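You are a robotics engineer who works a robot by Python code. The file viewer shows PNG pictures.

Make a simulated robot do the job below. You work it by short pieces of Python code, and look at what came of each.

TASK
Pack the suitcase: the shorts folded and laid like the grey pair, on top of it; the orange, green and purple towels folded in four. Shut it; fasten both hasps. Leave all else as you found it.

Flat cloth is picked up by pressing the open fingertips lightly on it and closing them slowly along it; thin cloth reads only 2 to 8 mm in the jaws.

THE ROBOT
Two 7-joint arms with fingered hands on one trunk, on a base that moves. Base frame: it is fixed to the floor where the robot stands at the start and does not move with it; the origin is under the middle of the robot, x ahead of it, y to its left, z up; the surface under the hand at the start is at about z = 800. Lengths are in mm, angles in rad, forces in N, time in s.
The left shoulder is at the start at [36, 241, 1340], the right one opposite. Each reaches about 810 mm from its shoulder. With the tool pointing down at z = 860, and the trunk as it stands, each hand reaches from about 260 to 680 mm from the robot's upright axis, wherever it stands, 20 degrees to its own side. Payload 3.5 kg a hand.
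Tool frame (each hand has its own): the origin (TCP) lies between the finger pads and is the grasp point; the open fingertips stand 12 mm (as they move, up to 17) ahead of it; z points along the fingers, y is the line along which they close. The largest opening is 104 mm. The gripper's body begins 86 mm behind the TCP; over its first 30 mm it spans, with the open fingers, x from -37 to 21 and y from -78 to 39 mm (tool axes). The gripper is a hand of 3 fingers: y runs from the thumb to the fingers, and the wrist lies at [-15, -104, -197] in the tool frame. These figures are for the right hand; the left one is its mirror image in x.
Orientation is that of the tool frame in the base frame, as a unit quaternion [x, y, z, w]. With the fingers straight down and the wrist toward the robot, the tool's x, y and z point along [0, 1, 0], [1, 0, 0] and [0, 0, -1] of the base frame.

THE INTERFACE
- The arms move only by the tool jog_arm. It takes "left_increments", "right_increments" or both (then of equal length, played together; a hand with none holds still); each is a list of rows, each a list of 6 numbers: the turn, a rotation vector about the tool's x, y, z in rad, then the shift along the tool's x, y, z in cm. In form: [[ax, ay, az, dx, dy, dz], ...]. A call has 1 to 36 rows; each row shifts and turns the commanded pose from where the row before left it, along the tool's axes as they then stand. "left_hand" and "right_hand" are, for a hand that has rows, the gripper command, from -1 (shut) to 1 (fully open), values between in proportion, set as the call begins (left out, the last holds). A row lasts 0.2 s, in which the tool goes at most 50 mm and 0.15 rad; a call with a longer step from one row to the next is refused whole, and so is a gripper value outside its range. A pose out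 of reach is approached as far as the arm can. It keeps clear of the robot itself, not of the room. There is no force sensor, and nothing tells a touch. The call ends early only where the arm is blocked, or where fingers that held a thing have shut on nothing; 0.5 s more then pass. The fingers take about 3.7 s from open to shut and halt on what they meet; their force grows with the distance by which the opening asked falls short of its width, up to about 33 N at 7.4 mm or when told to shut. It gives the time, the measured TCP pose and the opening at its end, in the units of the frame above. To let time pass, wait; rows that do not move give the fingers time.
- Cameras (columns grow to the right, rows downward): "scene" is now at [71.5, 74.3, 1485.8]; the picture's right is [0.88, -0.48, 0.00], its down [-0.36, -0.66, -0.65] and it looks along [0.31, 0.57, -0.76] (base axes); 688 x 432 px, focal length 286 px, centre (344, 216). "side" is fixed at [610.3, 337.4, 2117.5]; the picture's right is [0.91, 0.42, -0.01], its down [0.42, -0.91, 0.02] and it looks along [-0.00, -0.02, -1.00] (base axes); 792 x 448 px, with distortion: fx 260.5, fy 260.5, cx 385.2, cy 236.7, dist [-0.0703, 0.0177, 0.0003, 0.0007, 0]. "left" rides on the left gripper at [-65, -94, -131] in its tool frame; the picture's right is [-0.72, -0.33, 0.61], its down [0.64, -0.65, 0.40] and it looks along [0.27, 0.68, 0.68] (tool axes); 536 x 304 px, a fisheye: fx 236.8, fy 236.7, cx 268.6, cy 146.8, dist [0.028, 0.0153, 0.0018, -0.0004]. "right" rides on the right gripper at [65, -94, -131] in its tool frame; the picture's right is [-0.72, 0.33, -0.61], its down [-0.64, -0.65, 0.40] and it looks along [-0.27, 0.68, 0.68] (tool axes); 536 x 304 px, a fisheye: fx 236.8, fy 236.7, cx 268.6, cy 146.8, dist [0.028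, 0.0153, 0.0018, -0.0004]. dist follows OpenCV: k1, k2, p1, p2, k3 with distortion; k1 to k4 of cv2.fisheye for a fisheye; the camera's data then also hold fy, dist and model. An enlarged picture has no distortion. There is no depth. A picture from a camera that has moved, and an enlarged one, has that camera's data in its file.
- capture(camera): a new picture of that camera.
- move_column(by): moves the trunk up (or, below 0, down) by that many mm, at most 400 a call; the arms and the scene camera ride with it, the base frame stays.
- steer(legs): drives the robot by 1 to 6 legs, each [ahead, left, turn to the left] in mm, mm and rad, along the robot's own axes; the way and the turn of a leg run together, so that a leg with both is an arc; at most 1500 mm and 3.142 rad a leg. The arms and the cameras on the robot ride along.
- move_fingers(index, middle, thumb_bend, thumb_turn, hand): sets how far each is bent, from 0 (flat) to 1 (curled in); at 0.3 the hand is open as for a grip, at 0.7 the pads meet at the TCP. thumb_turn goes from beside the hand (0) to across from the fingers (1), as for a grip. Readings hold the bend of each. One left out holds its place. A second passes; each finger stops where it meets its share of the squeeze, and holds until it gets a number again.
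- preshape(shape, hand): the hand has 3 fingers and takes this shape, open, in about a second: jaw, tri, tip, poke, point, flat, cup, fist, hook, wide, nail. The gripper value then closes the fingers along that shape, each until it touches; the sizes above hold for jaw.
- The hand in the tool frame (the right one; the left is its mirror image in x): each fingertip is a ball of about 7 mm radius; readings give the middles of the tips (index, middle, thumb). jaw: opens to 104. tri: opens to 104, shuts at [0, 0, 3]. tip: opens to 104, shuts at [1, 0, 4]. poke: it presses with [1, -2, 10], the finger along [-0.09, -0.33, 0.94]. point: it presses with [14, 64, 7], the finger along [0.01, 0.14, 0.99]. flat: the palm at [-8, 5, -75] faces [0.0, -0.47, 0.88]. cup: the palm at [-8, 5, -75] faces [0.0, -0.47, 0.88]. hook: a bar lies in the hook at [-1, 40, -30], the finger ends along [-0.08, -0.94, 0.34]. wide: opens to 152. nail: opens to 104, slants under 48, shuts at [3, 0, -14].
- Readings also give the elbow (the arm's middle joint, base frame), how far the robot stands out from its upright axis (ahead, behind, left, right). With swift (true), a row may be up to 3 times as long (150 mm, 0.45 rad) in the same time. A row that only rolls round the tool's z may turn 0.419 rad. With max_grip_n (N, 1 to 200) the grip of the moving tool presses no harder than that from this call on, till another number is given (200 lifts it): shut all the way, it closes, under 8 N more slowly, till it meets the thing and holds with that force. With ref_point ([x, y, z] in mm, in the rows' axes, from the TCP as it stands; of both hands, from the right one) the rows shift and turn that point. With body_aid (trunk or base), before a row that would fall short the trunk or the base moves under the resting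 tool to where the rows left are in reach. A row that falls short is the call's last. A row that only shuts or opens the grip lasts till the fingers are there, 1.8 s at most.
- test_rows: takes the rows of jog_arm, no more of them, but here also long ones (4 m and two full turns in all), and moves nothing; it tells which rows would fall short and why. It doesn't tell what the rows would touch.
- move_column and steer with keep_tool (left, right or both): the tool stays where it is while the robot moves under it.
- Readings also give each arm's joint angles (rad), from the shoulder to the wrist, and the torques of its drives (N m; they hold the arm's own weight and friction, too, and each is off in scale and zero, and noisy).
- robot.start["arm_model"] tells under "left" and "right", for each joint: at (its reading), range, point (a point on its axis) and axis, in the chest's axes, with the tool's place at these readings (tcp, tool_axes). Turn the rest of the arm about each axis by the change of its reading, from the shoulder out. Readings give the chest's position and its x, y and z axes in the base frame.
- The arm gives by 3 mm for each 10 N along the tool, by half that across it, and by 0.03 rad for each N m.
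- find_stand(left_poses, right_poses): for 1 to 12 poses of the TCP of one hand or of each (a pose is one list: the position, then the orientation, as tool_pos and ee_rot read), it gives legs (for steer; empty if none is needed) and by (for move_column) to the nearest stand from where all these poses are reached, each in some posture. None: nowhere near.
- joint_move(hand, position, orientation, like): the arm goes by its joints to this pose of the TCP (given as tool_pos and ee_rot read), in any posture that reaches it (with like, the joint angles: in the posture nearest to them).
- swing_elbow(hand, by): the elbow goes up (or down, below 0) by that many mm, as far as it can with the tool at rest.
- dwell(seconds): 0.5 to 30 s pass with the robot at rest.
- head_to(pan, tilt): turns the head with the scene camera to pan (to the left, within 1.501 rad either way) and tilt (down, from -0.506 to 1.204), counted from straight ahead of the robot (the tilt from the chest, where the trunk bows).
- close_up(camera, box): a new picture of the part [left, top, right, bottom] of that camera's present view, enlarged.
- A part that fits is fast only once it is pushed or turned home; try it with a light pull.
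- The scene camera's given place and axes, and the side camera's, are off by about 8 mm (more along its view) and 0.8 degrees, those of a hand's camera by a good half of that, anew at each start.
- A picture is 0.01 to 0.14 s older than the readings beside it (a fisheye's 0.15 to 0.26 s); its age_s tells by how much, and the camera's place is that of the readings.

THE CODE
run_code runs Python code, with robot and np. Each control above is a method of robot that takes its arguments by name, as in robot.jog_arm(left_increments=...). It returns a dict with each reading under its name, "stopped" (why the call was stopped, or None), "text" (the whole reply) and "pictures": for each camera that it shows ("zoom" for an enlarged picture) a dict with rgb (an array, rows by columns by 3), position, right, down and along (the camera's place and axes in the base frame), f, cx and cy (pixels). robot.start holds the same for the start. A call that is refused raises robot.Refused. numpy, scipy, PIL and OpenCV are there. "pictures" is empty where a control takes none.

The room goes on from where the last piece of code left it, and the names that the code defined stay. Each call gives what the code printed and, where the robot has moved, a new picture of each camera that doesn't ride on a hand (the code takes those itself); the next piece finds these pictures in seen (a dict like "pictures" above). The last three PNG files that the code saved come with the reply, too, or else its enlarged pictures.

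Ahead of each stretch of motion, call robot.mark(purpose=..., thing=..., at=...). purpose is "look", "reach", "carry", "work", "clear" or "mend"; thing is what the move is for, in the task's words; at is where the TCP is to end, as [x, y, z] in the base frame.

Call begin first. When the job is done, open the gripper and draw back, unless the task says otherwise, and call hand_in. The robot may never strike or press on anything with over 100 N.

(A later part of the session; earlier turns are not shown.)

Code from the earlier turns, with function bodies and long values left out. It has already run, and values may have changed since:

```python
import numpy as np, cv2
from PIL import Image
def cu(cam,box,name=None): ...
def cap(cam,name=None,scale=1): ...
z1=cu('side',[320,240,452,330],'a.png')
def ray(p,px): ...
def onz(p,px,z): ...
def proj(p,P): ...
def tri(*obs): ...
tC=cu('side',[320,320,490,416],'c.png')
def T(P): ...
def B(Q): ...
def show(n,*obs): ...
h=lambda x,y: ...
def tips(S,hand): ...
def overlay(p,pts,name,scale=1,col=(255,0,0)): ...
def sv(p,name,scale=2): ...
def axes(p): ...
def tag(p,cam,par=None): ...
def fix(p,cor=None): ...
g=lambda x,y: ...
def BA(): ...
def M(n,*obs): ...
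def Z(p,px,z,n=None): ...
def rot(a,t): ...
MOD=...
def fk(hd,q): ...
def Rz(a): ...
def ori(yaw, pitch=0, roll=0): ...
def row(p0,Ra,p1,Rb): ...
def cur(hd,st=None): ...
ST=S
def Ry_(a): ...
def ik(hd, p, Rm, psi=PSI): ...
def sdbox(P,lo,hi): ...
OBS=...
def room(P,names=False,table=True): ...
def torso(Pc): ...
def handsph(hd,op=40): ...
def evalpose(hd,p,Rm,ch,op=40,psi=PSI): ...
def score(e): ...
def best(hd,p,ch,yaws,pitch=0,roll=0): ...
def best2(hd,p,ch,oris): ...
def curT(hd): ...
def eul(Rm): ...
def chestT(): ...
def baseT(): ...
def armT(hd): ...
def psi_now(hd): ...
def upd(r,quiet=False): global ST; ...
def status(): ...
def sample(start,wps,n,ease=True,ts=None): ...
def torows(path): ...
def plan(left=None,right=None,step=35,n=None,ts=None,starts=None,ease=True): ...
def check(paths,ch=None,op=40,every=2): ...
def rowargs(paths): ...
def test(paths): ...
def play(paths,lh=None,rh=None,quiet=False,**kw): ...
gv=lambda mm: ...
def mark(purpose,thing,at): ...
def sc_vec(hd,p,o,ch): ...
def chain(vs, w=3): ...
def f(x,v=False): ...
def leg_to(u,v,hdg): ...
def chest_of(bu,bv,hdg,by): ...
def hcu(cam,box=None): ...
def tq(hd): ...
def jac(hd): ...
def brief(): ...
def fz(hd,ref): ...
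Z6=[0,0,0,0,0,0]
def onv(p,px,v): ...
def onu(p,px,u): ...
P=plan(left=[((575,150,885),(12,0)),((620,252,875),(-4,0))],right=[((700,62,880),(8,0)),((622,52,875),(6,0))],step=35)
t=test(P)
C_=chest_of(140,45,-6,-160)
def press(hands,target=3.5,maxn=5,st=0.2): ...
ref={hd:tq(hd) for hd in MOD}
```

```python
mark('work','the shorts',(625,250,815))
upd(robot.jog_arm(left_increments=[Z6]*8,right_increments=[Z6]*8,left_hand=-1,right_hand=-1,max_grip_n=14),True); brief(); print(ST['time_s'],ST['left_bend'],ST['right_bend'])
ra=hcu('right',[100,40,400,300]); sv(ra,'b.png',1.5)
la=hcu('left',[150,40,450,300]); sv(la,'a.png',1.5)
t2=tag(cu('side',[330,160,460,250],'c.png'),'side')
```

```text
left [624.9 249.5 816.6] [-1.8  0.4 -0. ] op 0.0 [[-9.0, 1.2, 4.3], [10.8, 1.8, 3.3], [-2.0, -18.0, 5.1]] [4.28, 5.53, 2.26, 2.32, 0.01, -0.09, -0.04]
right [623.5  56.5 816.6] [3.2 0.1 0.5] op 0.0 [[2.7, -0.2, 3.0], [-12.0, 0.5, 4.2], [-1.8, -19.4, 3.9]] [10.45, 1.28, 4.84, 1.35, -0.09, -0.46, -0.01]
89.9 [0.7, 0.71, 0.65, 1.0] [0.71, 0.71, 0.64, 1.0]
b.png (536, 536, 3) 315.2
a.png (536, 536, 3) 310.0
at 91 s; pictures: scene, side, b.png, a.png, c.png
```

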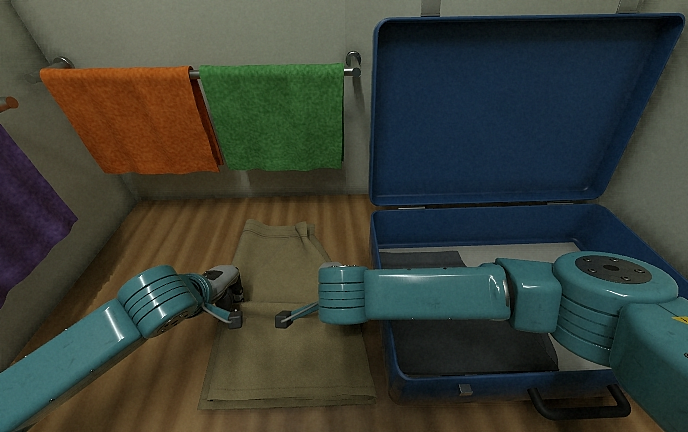

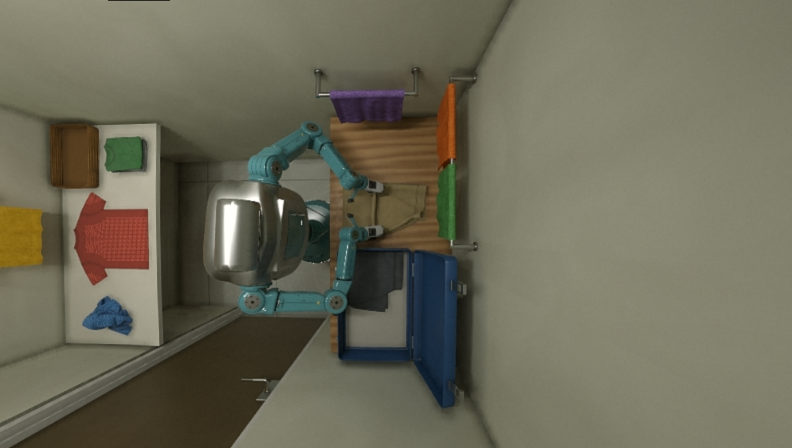

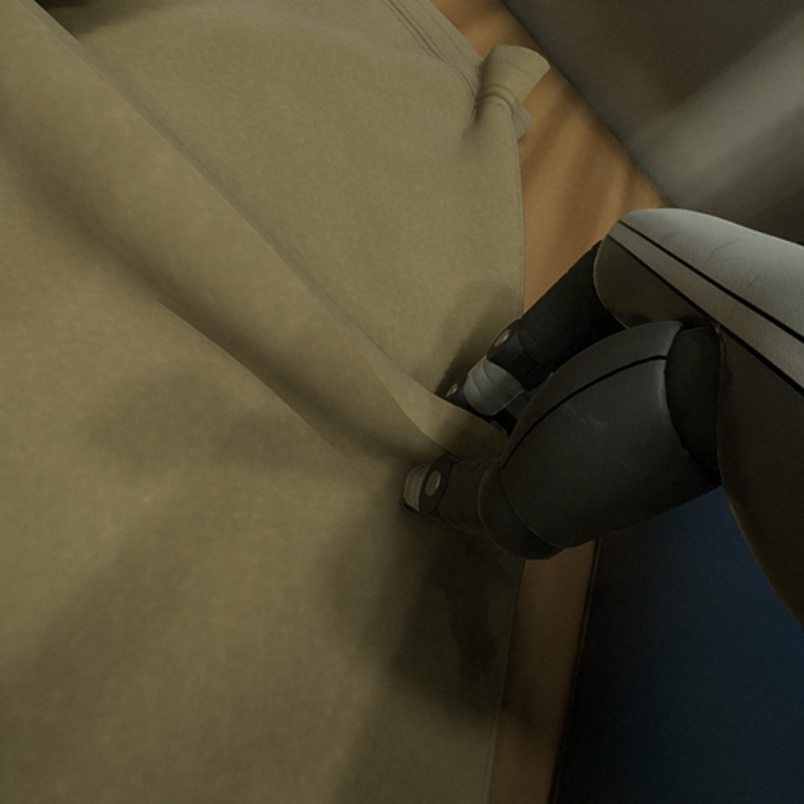

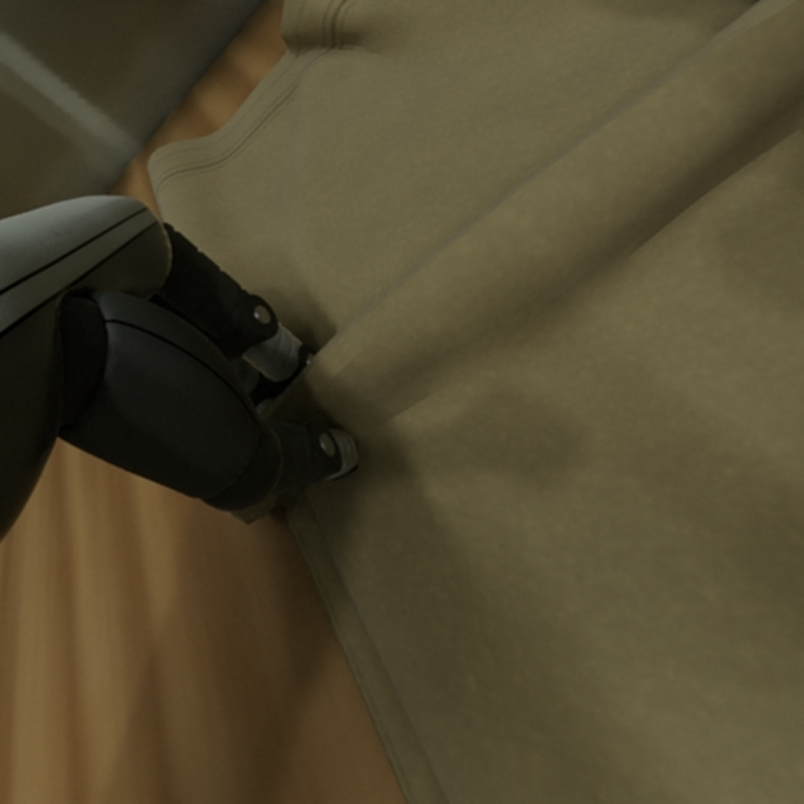

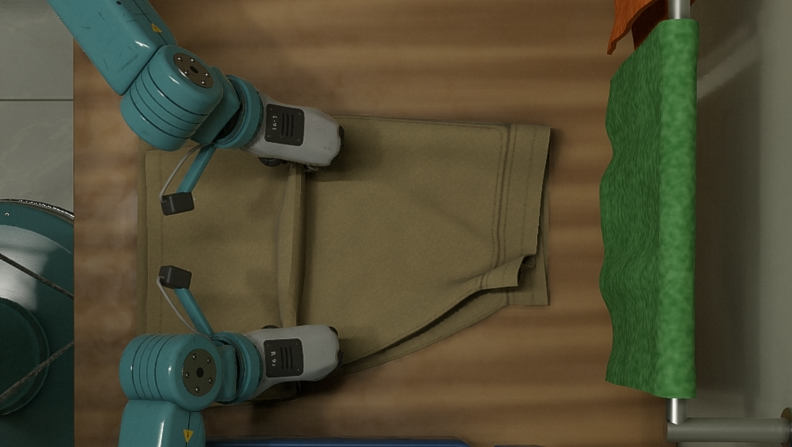

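```python
def elbows(paths,ch=None,psis=None,op=30,every=3):
    # room and body clearance with the elbow swivel held as it is now
    ch=ch or chestT()
    for hd,pa in paths.items():
        ps=(psis or {}).get(hd); ps=psi_now(hd) if ps is None else ps; out=[]; worst=(999,)
        for i,(p,Rm) in enumerate(pa):
            e=evalpose(hd,p,Rm,ch,op,psi=np.radians([ps]))
            if e is None: out.append((i,'unreach')); continue
            ds=room(e['Pw'][0],True); k=min(ds,key=lambda k:(ds[k]-e['rad']).min()); j=int(np.argmin(ds[k]-e['rad']))
            dh=room(e['Hw'],True,False); kh=min(dh,key=lambda k:(dh[k]-e['hr']).min())
            if i%every==0 or i==len(pa)-1: out.append('%d:%s[%d] %d, hand %s %d, self %d, jm %.2f'%(i,k,j,e['room'][0],kh,e['hand'],e['selfc'][0],e['jm'][0]))
        print(hd,'psi',ps); [print('    ',o) for o in out]
mark('carry','the shorts',(625,250,975))
upd(robot.move_column(by=160)); brief()
s1=tag(cu('scene',[180,190,420,432],'c.png'),'scene')
ra=hcu('right',[60,20,400,300]); sv(ra,'b.png',1.5)
```

```text
t 93.4 base [139.3  48.9  -5.8] chest [ 156.6   45.4 1341.4] pitch 0.045
  left [625.4 249.7 971.5] [-2.   0.2  0.1] op 0.0 elb [ 305.1  432.  1098.5] psi 40.0 q [0.3, 0.6, -0.44, 1.99, 0.28, -1.39, 0.65]
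  right [625.2  55.  972. ] [ 3.1 -0.   0.3] op 0.0 elb [ 369.3 -197.6 1128.9] psi 52.0 q [0.8, 0.02, -1.11, 1.48, 0.15, -1.43, 0.98]
left [625.4 249.7 971.5] [-2.   0.2  0.1] op 0.0 [[-9.0, 1.2, 4.5], [10.8, 1.8, 3.3], [-1.9, -16.8, 3.7]] [7.0, 5.56, 3.83, 5.82, -0.42, 0.33, 0.01]
right [625.2  55.  972. ] [ 3.1 -0.   0.3] op 0.0 [[2.7, -0.2, 3.0], [-12.0, 0.5, 4.2], [-1.8, -19.4, 3.9]] [12.86, -1.54, 4.96, 5.49, -0.61, 0.23, 0.04]
b.png (536, 536, 3) 256.8
at 94 s; pictures: scene, side, c.png, b.png
```

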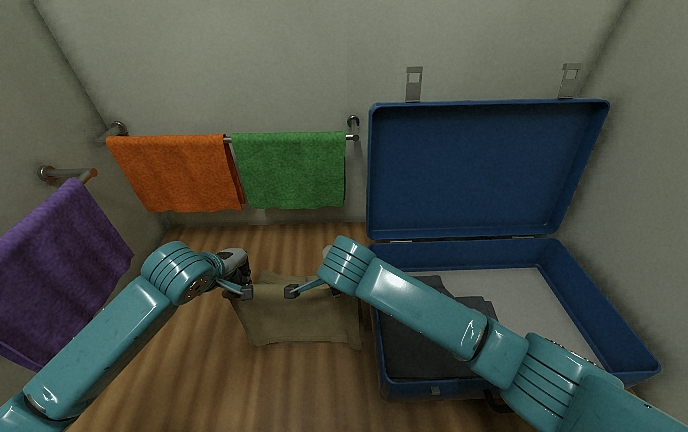

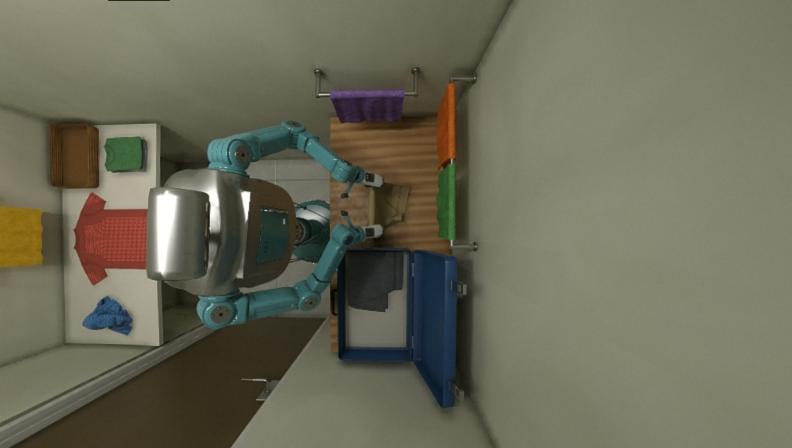

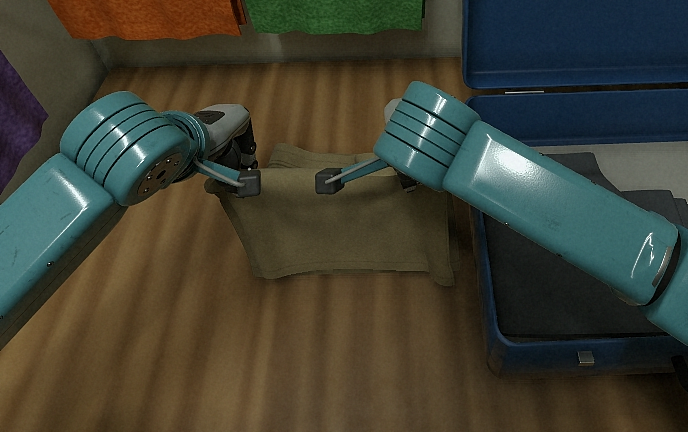

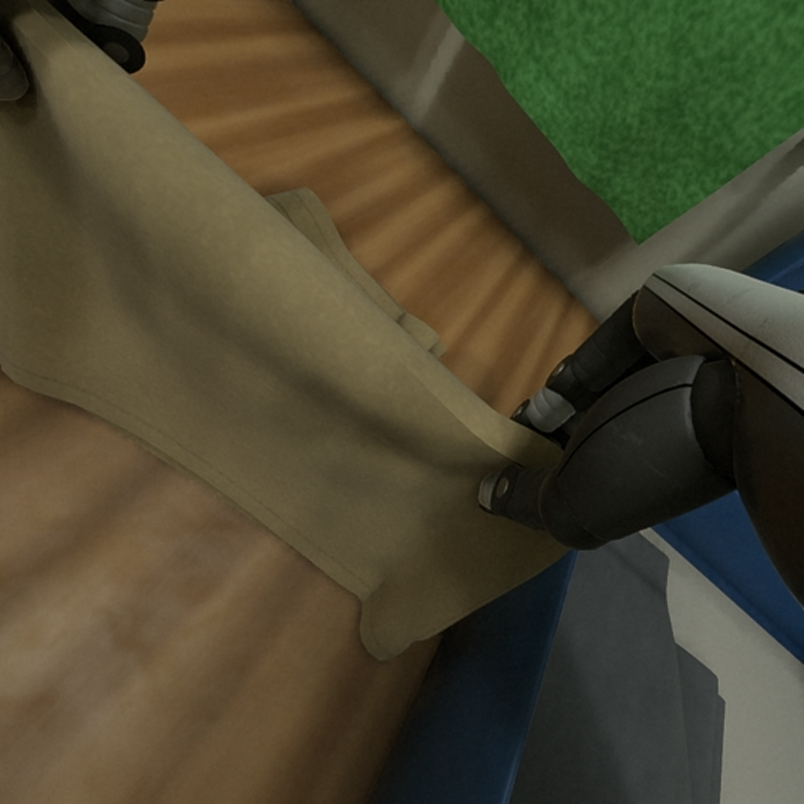

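```python
lp=hcu('left',[330,0,536,170]); 
p,Rm=cur('right')
im=cv2.resize(lp['rgb'],None,fx=2,fy=2,interpolation=cv2.INTER_CUBIC); im=np.clip(im*2.0,0,255).astype(np.uint8)
for y in range(-100,61,20):
    q=proj(fix(lp),[p+Rm@[0,y,z] for z in (-160,20)])*2; cv2.line(im,tuple(q[0].astype(int).tolist()),tuple(q[1].astype(int).tolist()),(255,0,0) if y else (255,255,0),1); cv2.putText(im,str(y),tuple(q[1].astype(int).tolist()),0,.5,(255,255,255))
for z in range(-160,21,20):
    q=proj(fix(lp),[p+Rm@[0,y,z] for y in (-100,60)])*2; cv2.line(im,tuple(q[0].astype(int).tolist()),tuple(q[1].astype(int).tolist()),(0,255,0) if z else (255,255,0),1); cv2.putText(im,str(z),tuple(q[1].astype(int).tolist()),0,.5,(255,255,255))
Image.fromarray(im).save('a.png')
P=plan(left=[((630,245,1110),(-4,8)),((680,120,1195),(-7,18)),((750,-70,1185),(-8,18)),((762,-100,1100),(-8,12))],right=[((630,50,1110),(2,8)),((680,-75,1195),(1,18)),((750,-265,1185),(0,18)),((762,-295,1100),(0,12))],step=34)
elbows(P); print(test(P))
```

```text
left psi 40.0
     0:prail[3] 116, hand ptowel 221, self 122, jm 0.61
     3:prail[3] 102, hand ptowel 220, self 127, jm 0.52
     6:prail[3] 82, hand ptowel 222, self 130, jm 0.40
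     9:prail[3] 65, hand gtowel 226, self 132, jm 0.32
     12:prail[3] 92, hand gtowel 208, self 112, jm 0.23
     15:ptowel[3] 154, hand gtowel 182, self 82, jm 0.26
     18:ptowel[3] 231, hand lid3 105, self 47, jm 0.37
     21:lid3[6] 221, hand lid3 65, self 22, jm 0.22
     24:lid3[6] 198, hand lid2 43, self 11, jm 0.13
     27:lid3[6] 177, hand lid2 23, self 5, jm 0.09
     28:lid3[6] 174, hand lid2 21, self 3, jm 0.08
right psi 52.0
     0:cF[3] 168, hand cL 97, self 31, jm 0.41
     3:cF[3] 174, hand cL 129, self 34, jm 0.42
     6:cF[3] 184, hand lid1 164, self 36, jm 0.35
     9:cF[3] 196, hand lid2 167, self 39, jm 0.27
     12:cF[3] 211, hand lid2 140, self 62, jm 0.26
     15:cF[3] 224, hand lid2 122, self 93, jm 0.40
     18:wallR[3] 168, hand lid3 93, self 123, jm 0.61
     21:wallR[3] 136, hand lid3 66, self 140, jm 0.79
     24:wallR[3] 133, hand lid2 43, self 141, jm 0.87
     27:wallR[3] 139, hand lid2 23, self 138, jm 0.95
     28:wallR[3] 142, hand lid2 22, self 136, jm 0.97
every row is in reach
at 94 s; pictures: scene, side, a.png
```

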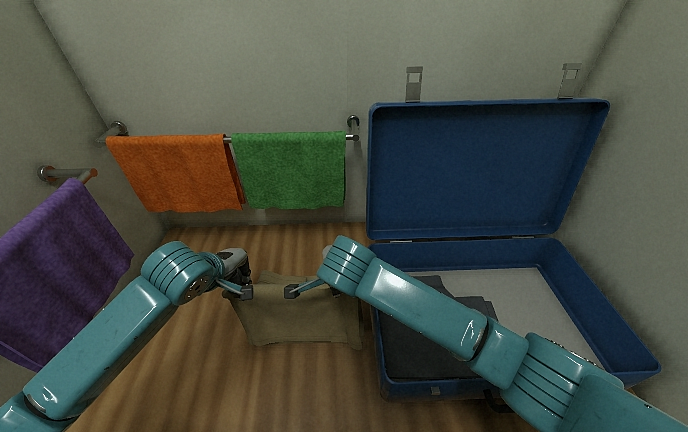

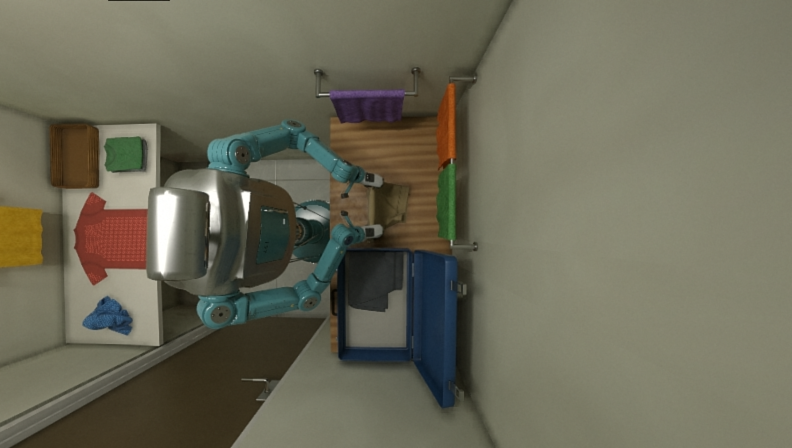

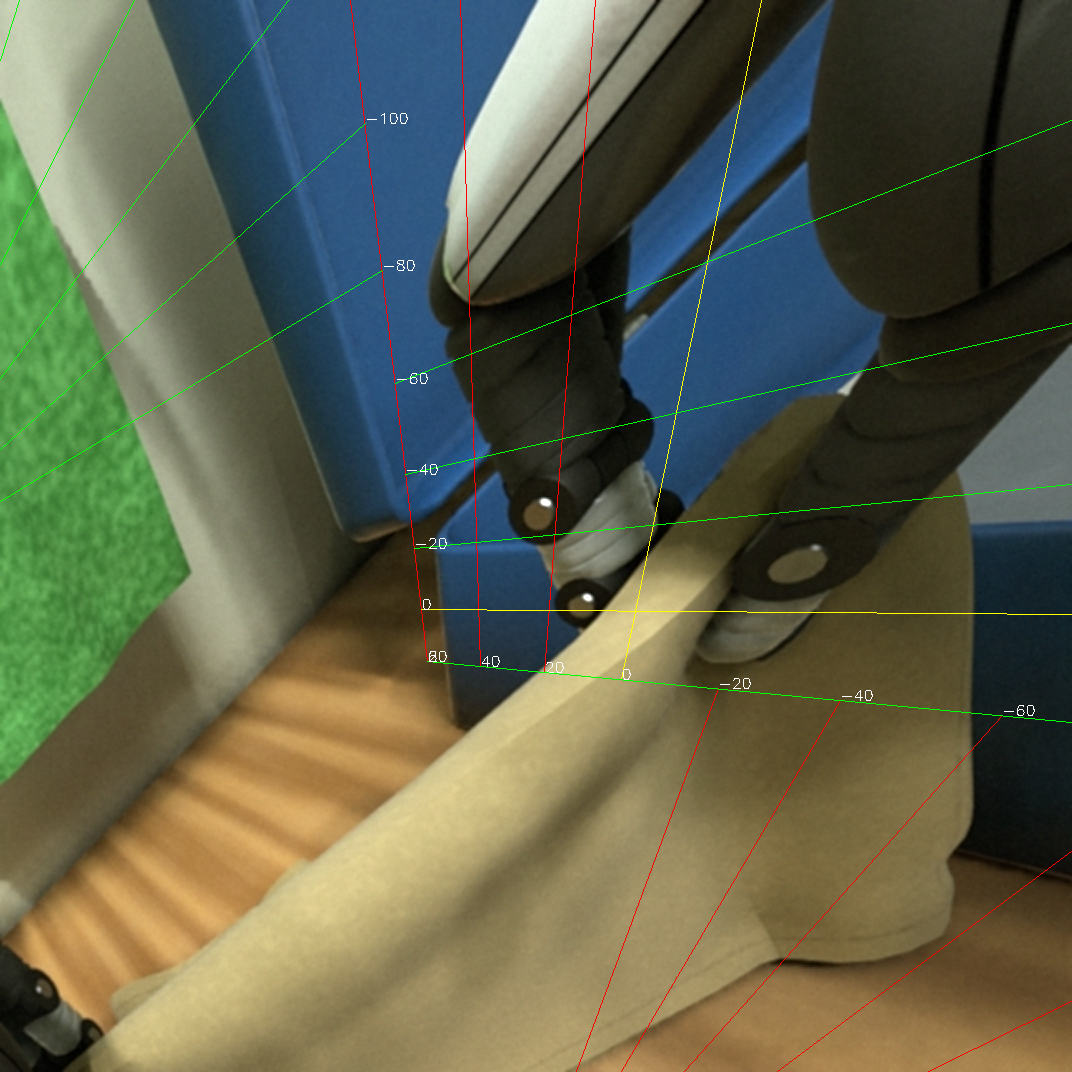

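```python
mark('carry','the shorts',(762,-100,1100))
play(P); brief()
s1=tag(cu('scene',[340,200,560,410],'c.png'),'scene')
ra=hcu('right',[40,20,400,304]); sv(ra,'b.png',1.5)
la=hcu('left',[140,20,500,304]); sv(la,'a.png',1.5)
```

```text
t 99.8 base [139.3  48.9  -5.8] chest [ 156.4   45.2 1341.9] pitch 0.045
  left [ 763.7  -99.5 1101.5] [-7.7 12.3  0.2] op 0.0 elb [ 476.   172.4 1280.3] psi 84.0 q [1.39, -0.18, -1.42, 0.85, 0.51, -1.14, 1.16]
  right [ 760.5 -295.7 1100. ] [-0.2 12.1  0.1] op 0.0 elb [ 353.2 -380.4 1209. ] psi 52.0 q [0.99, 0.63, -0.73, 1.38, 0.68, -1.05, 0.39]
  err left [1.7 0.5 1.5]
  err right [-1.5 -0.7  0. ]
left [ 763.7  -99.5 1101.5] [-7.7 12.3  0.2] op 0.0 [[-9.8, 1.4, 3.6], [10.8, 1.8, 3.3], [-1.9, -16.8, 3.7]] [12.29, -1.07, 3.58, 2.55, -0.68, 0.07, 0.02]
right [ 760.5 -295.7 1100. ] [-0.2 12.1  0.1] op 0.0 [[2.7, -0.2, 3.0], [-12.0, 0.5, 4.2], [-1.8, -19.4, 3.9]] [14.94, 4.51, 6.61, 4.08, -0.65, 0.85, 0.08]
b.png (536, 536, 3) 227.1
a.png (536, 536, 3) 225.1
at 102 s; pictures: scene, side, c.png, b.png, a.png
```

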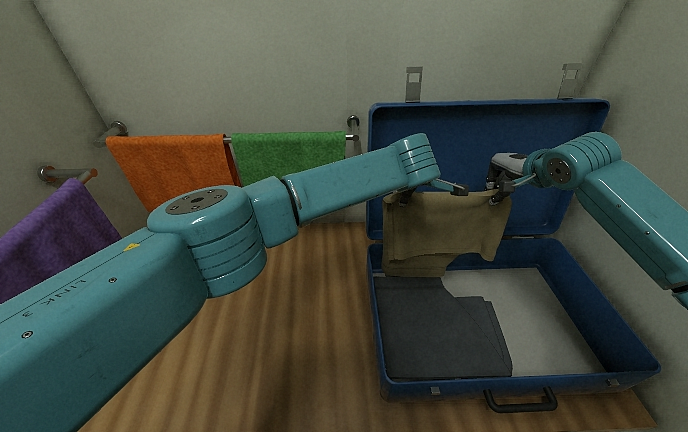

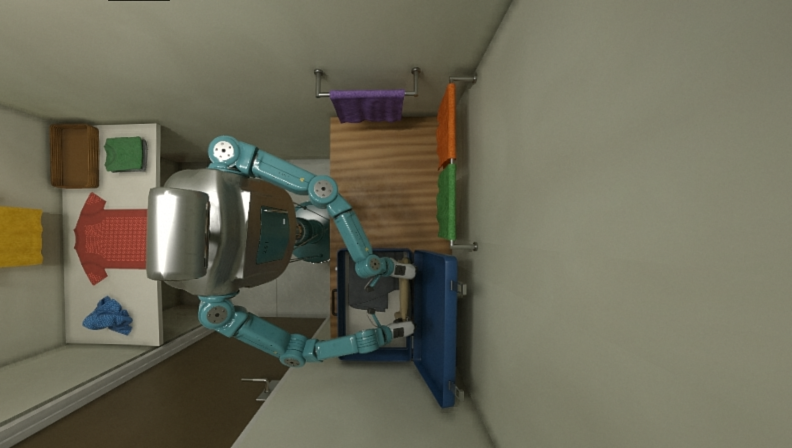

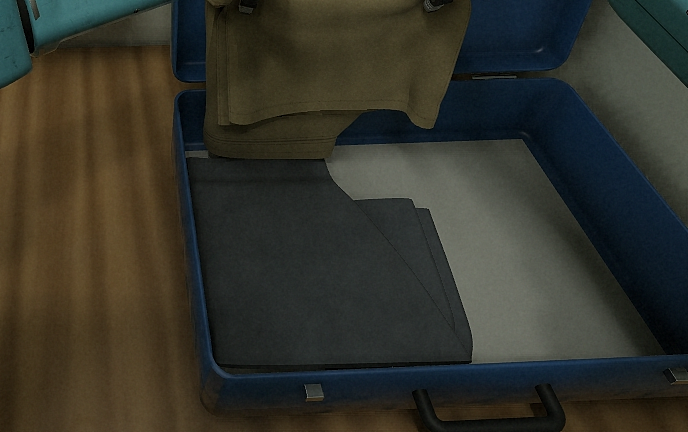

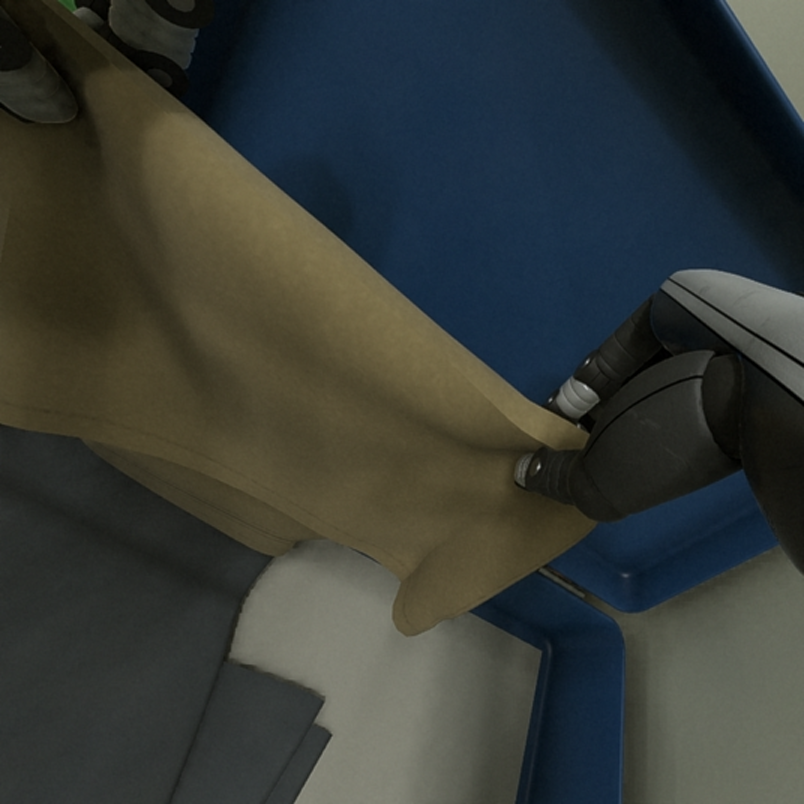

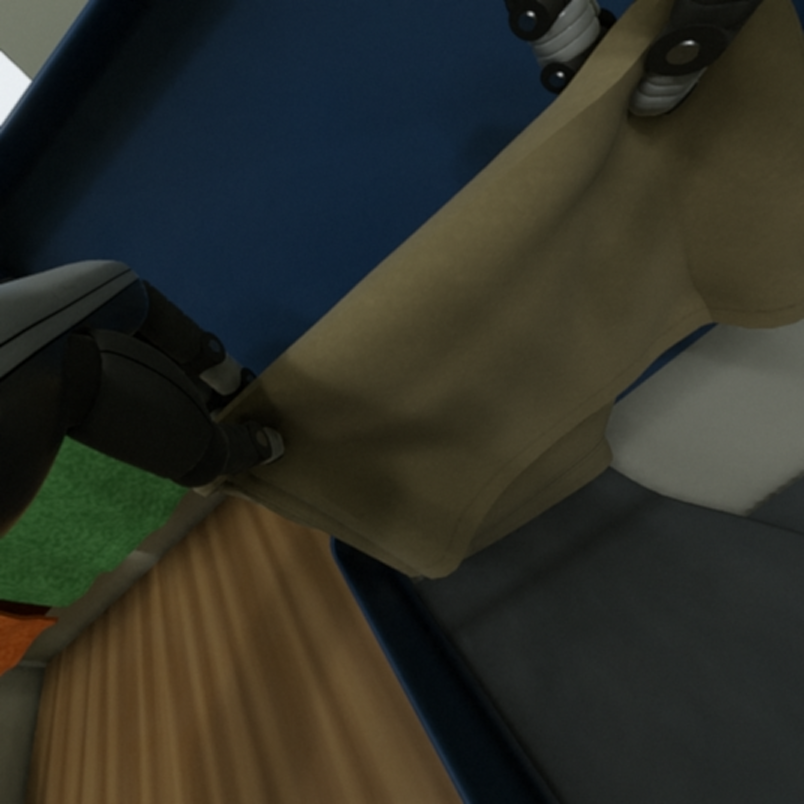

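```python
M('waist R',(s1,(329,159)),(ra,g(272,556)),(la,g(612,466)))
M('hem outer',(s1,(433,129)),(ra,g(407,636)))
M('hem inner',(s1,(236,125)),(la,g(440,577)))
print(onu(s1,(209,154),755), onu(s1,(206,60),765))
M('grey hem1',(s1,(412,199)),(ra,g(326,698)),(z1,(408,338)))
M('grey hem2',(s1,(430,210)),(ra,g(332,735)),(z1,(393,355)))
M('floor BR',(s1,(522,139)),(ra,g(542,651)),(tC,(398,122)))
for n,px in dict(gL=(186,158),gFL=(218,363),gFR=(471,360)).items(): Z(s1,px,817,n)
```

```text
waist R [ 736.2 -242.6  827. ] [1.4, 0.5, 1.5]
hem outer [ 707.  -340.4  922.6] [1.5, 1.5]
hem inner [715.2 -99.8 934.6] [1.3, 1.3]
[755.  -83.1 821.5] [765.  -66.3 996.2]
grey hem1 [ 680.1 -341.3  809.7] [0.2, 1.2, 1.0]
grey hem2 [ 664.6 -359.6  807.3] [0.1, 1.2, 1.1]
floor BR [ 771.7 -541.8  806. ] [2.1, 1.6, 1.0]
gL [753.  -51.1 817. ]
gFL [490.8 -55.8 817. ]
gFR [ 483.1 -323.2  817. ]
at 102 s; pictures: none, as the robot has not moved
```

```python
def pair(wps,vl,vr,yl=-8,yr=0):
    return dict(left=[((u,vl,z),(yl,pt)) for u,z,pt in wps],right=[((u,vr,z),(yr,pt)) for u,z,pt in wps])
P=plan(**pair([(779,1099,14)],-93,-289),n=3)
P2=plan(**pair([(770,1085,14),(745,1072,14),(722,1053,13),(668,992,10),(640,980,8),(607,971,6)],-92,-288),step=17,starts={k:v[-1] for k,v in P.items()})
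PP={k:P[k]+P2[k][1:] for k in P}
elbows(PP); t=test(PP); print(t)
if t.startswith('every'):
    mark('carry','the shorts',(607,-92,971))
    play(PP); brief()
    s1=tag(cu('scene',[340,230,560,410],'c.png'),'scene')
    ra=hcu('right',[40,20,400,304]); sv(ra,'b.png',1.5)
    la=hcu('left',[140,20,500,304]); sv(la,'a.png',1.5)
```

```text
left psi 84.0
     0:lid3[6] 173, hand lid2 20, self 28, jm 0.22
     3:lid3[6] 162, hand lid2 6, self 29, jm 0.22
     6:lid2[6] 180, hand lid2 24, self 34, jm 0.27
     9:lid2[6] 202, hand lid1 53, self 39, jm 0.32
     12:lid2[6] 218, hand lid1 66, self 38, jm 0.33
     15:cL[6] 205, hand cL 86, self 37, jm 0.34
     18:cL[6] 197, hand cL 76, self 37, jm 0.36
     21:cL[6] 195, hand cL 71, self 37, jm 0.36
right psi 52.0
     0:wallR[3] 140, hand lid2 23, self 137, jm 0.97
     3:wallR[3] 151, hand lid2 6, self 131, jm 1.00
     6:doorh[3] 142, hand lid2 24, self 134, jm 1.03
     9:doorh[3] 113, hand lid1 54, self 139, jm 1.01
     12:doorh[3] 96, hand lid1 66, self 141, jm 1.02
     15:doorh[3] 83, hand lid1 94, self 143, jm 1.03
     18:doorh[3] 73, hand lid1 126, self 148, jm 0.99
     21:doorh[3] 68, hand cF 136, self 151, jm 0.96
every row is in reach
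t 106.5 base [139.3  48.9  -5.8] chest [ 156.3   45.3 1341.8] pitch 0.045
  left [605.7 -92.2 972.2] [-7.9  5.9 -0.3] op 0.0 elb [ 458.9  216.5 1197.6] psi 84.0 q [1.12, -0.04, -1.61, 1.4, 0.33, -1.4, 1.54]
  right [ 606.7 -288.6  971.7] [ 0.2  6.  -0.4] op 0.0 elb [ 233.6 -430.7 1167.6] psi 64.0 q [0.48, 0.9, -0.71, 1.86, 0.5, -0.98, 0.69]
  err left [-1.3 -0.2  1.2]
  err right [-0.3 -0.6  0.7]
left [605.7 -92.2 972.2] [-7.9  5.9 -0.3] op 0.0 [[-9.8, 1.4, 3.6], [10.7, 1.3, 3.3], [-1.9, -16.8, 3.7]] [9.29, -4.06, 4.46, 2.83, -0.65, -0.07, -0.02]
right [ 606.7 -288.6  971.7] [ 0.2  6.  -0.4] op 0.0 [[2.7, -0.2, 3.0], [-12.0, 0.5, 4.2], [-1.8, -19.4, 3.9]] [10.22, 7.31, 7.08, 3.2, -0.51, 0.4, -0.01]
b.png (536, 536, 3) 227.1
a.png (536, 536, 3) 225.1
at 107 s; pictures: scene, side, c.png, b.png, a.png
```

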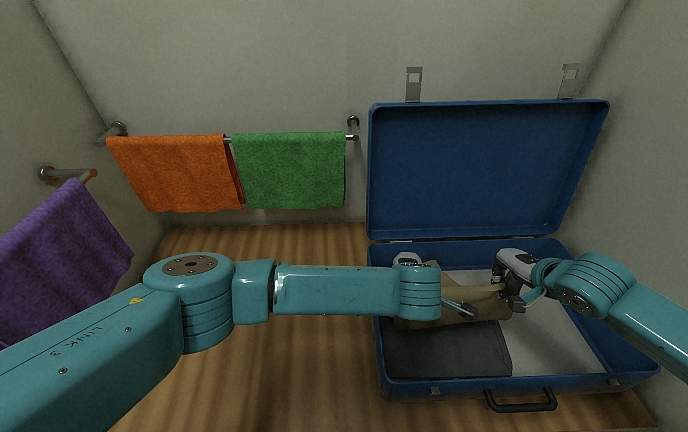

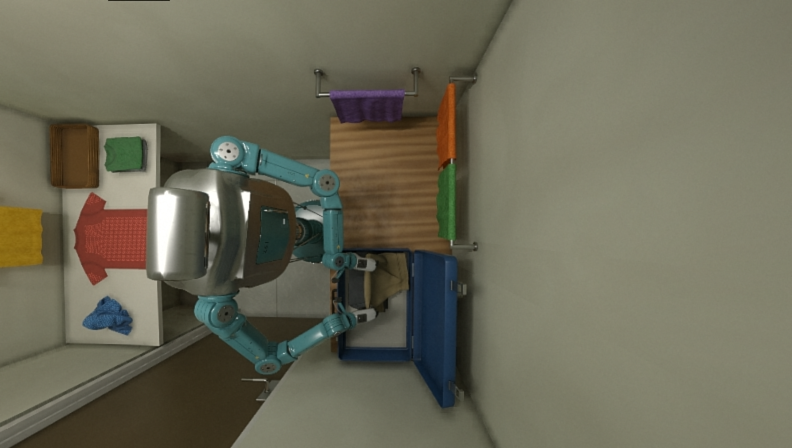

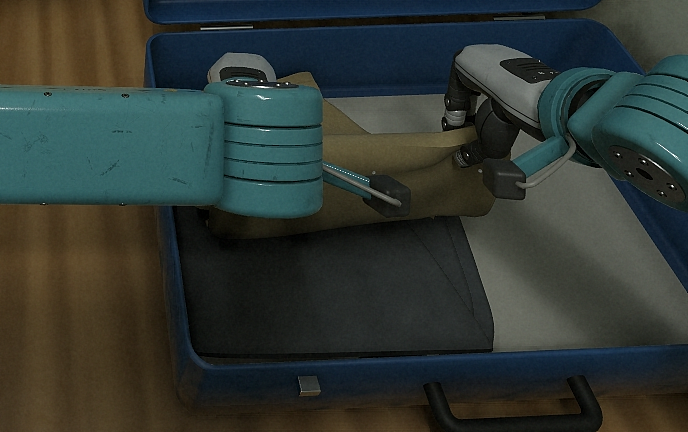

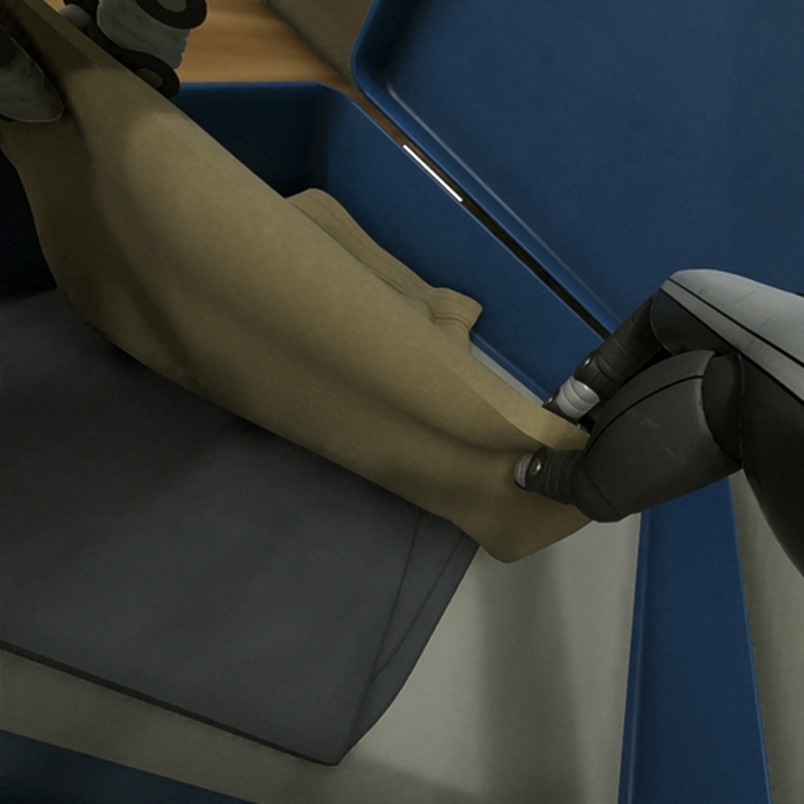

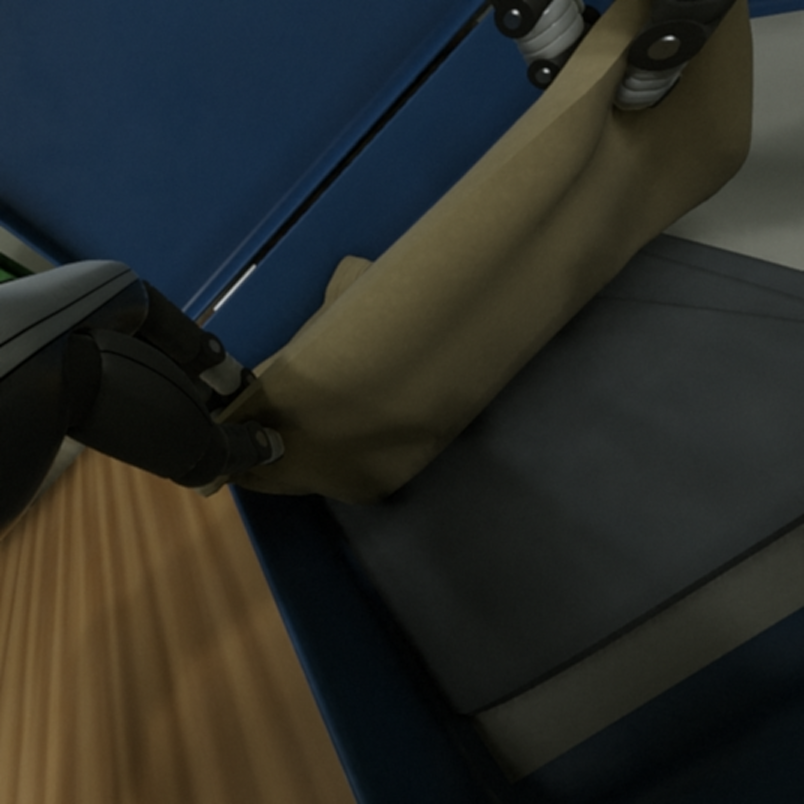

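```python
z2=tag(cu('side',[320,240,452,330],'a.png'),'side')
M('waistR',(ra,g(483,307)),(s1,(310,72)),(la,g(345,256)))
Z(ra,g(320,189),835,'waistL')
P=plan(**pair([(562,918,0),(512,852,-6)],-92,-288),step=17)
elbows(P,op=16); print(test(P))
```

```text
waistR [ 781.1 -232.4  849.4] [1.2, 1.1, 1.8]
waistL [772.5 -58.3 835. ]
left psi 84.0
     0:cL[6] 196, hand cL 73, self 38, jm 0.37
     3:cL[6] 178, hand cL 55, self 34, jm 0.36
     6:cF[6] 149, hand cL 37, self 28, jm 0.34
     9:cF[6] 118, hand cL 31, self 21, jm 0.31
     12:cF[6] 97, hand cF 11, self 15, jm 0.29
right psi 64.0
     0:doorh[3] 43, hand cF 140, self 166, jm 0.98
     3:doorh[3] 44, hand cF 114, self 166, jm 0.97
     6:doorh[3] 47, hand cF 74, self 165, jm 0.99
     9:doorh[3] 53, hand cF 36, self 162, jm 1.04
     12:doorh[3] 58, hand cF 11, self 160, jm 1.09
every row is in reach
at 107 s; pictures: scene, side, a.png
```

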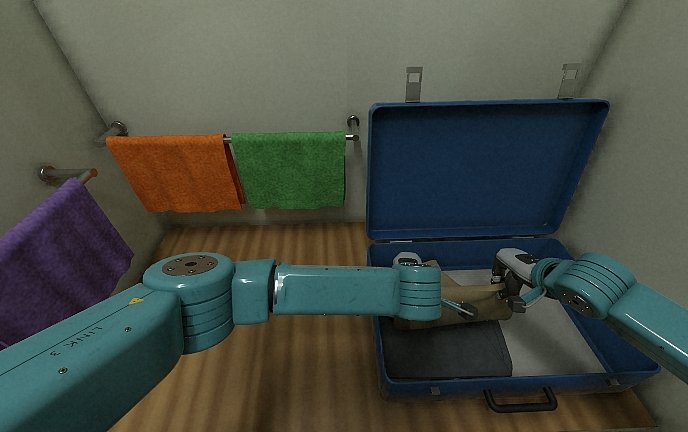

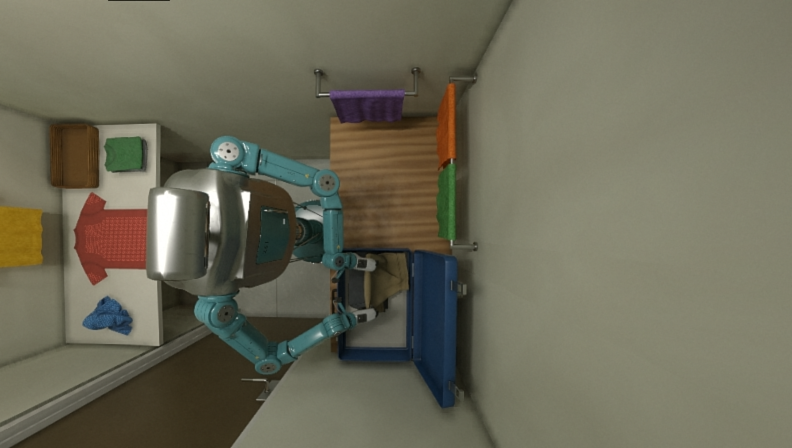

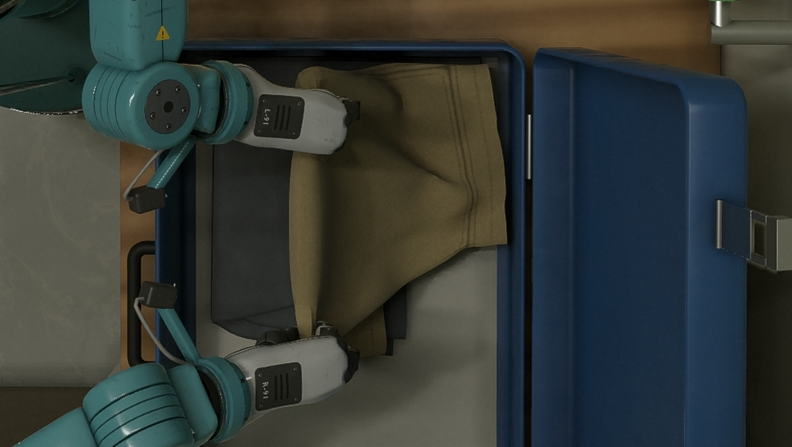

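```python
P=plan(**pair([(552,922,-3),(515,872,-9),(504,846,-12)],-92,-289),step=17)
elbows(P,op=16); t=test(P); print(t)
if t.startswith('every'):
    mark('carry','the shorts',(504,-92,846))
    play(P); brief()
    z2=tag(cu('side',[320,240,452,330],'c.png'),'side')
    ra=hcu('right',[40,20,400,304]); sv(ra,'b.png',1.5)
    la=hcu('left',[140,20,500,304]); sv(la,'a.png',1.5)
```

```text
left psi 84.0
     0:cL[6] 196, hand cL 73, self 38, jm 0.37
     3:cL[6] 185, hand cL 59, self 35, jm 0.36
     6:cF[6] 163, hand cL 40, self 30, jm 0.34
     9:cF[6] 132, hand cL 32, self 23, jm 0.32
     12:cF[6] 104, hand cF 14, self 15, jm 0.29
     13:cF[6] 98, hand cF 10, self 13, jm 0.28
right psi 64.0
     0:doorh[3] 43, hand cF 140, self 166, jm 0.98
     3:doorh[3] 42, hand cF 115, self 167, jm 0.95
     6:doorh[3] 44, hand cF 76, self 166, jm 0.96
     9:doorh[3] 50, hand cF 37, self 164, jm 0.99
     12:doorh[3] 57, hand cF 14, self 159, jm 1.01
     13:doorh[3] 59, hand cF 10, self 158, jm 1.01
every row is in reach
t 110.0 base [139.3  48.9  -5.8] chest [ 155.9   45.4 1341.9] pitch 0.045
  left [503.2 -92.  847.2] [ -8.1 -12.1  -0.3] op 0.0 elb [ 406.2  199.3 1135.4] psi 76.0 q [0.85, -0.11, -1.6, 1.2, 0.39, -1.3, 1.47]
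  right [ 503.1 -287.2  846.7] [  0.  -11.8   0.4] op 0.0 elb [ 203.3 -423.1 1147.4] psi 68.0 q [0.31, 0.89, -0.81, 1.75, 0.56, -0.96, 0.66]
  err left [-0.8  0.   1.2]
  err right [-0.9  1.8  0.7]
left [503.2 -92.  847.2] [ -8.1 -12.1  -0.3] op 0.0 [[-6.7, -0.1, 2.7], [10.9, 0.2, 4.0], [-1.9, -18.8, 5.5]] [7.12, -5.3, 2.85, 4.15, -0.19, -0.16, -0.03]
right [ 503.1 -287.2  846.7] [  0.  -11.8   0.4] op 0.0 [[2.7, -0.2, 3.0], [-12.0, 0.5, 4.2], [-1.8, -19.4, 3.9]] [6.6, 7.15, 5.54, 3.9, -0.35, 0.26, 0.09]
b.png (536, 536, 3) 227.1
a.png (536, 536, 3) 225.1
at 110 s; pictures: scene, side, c.png, b.png, a.png
```

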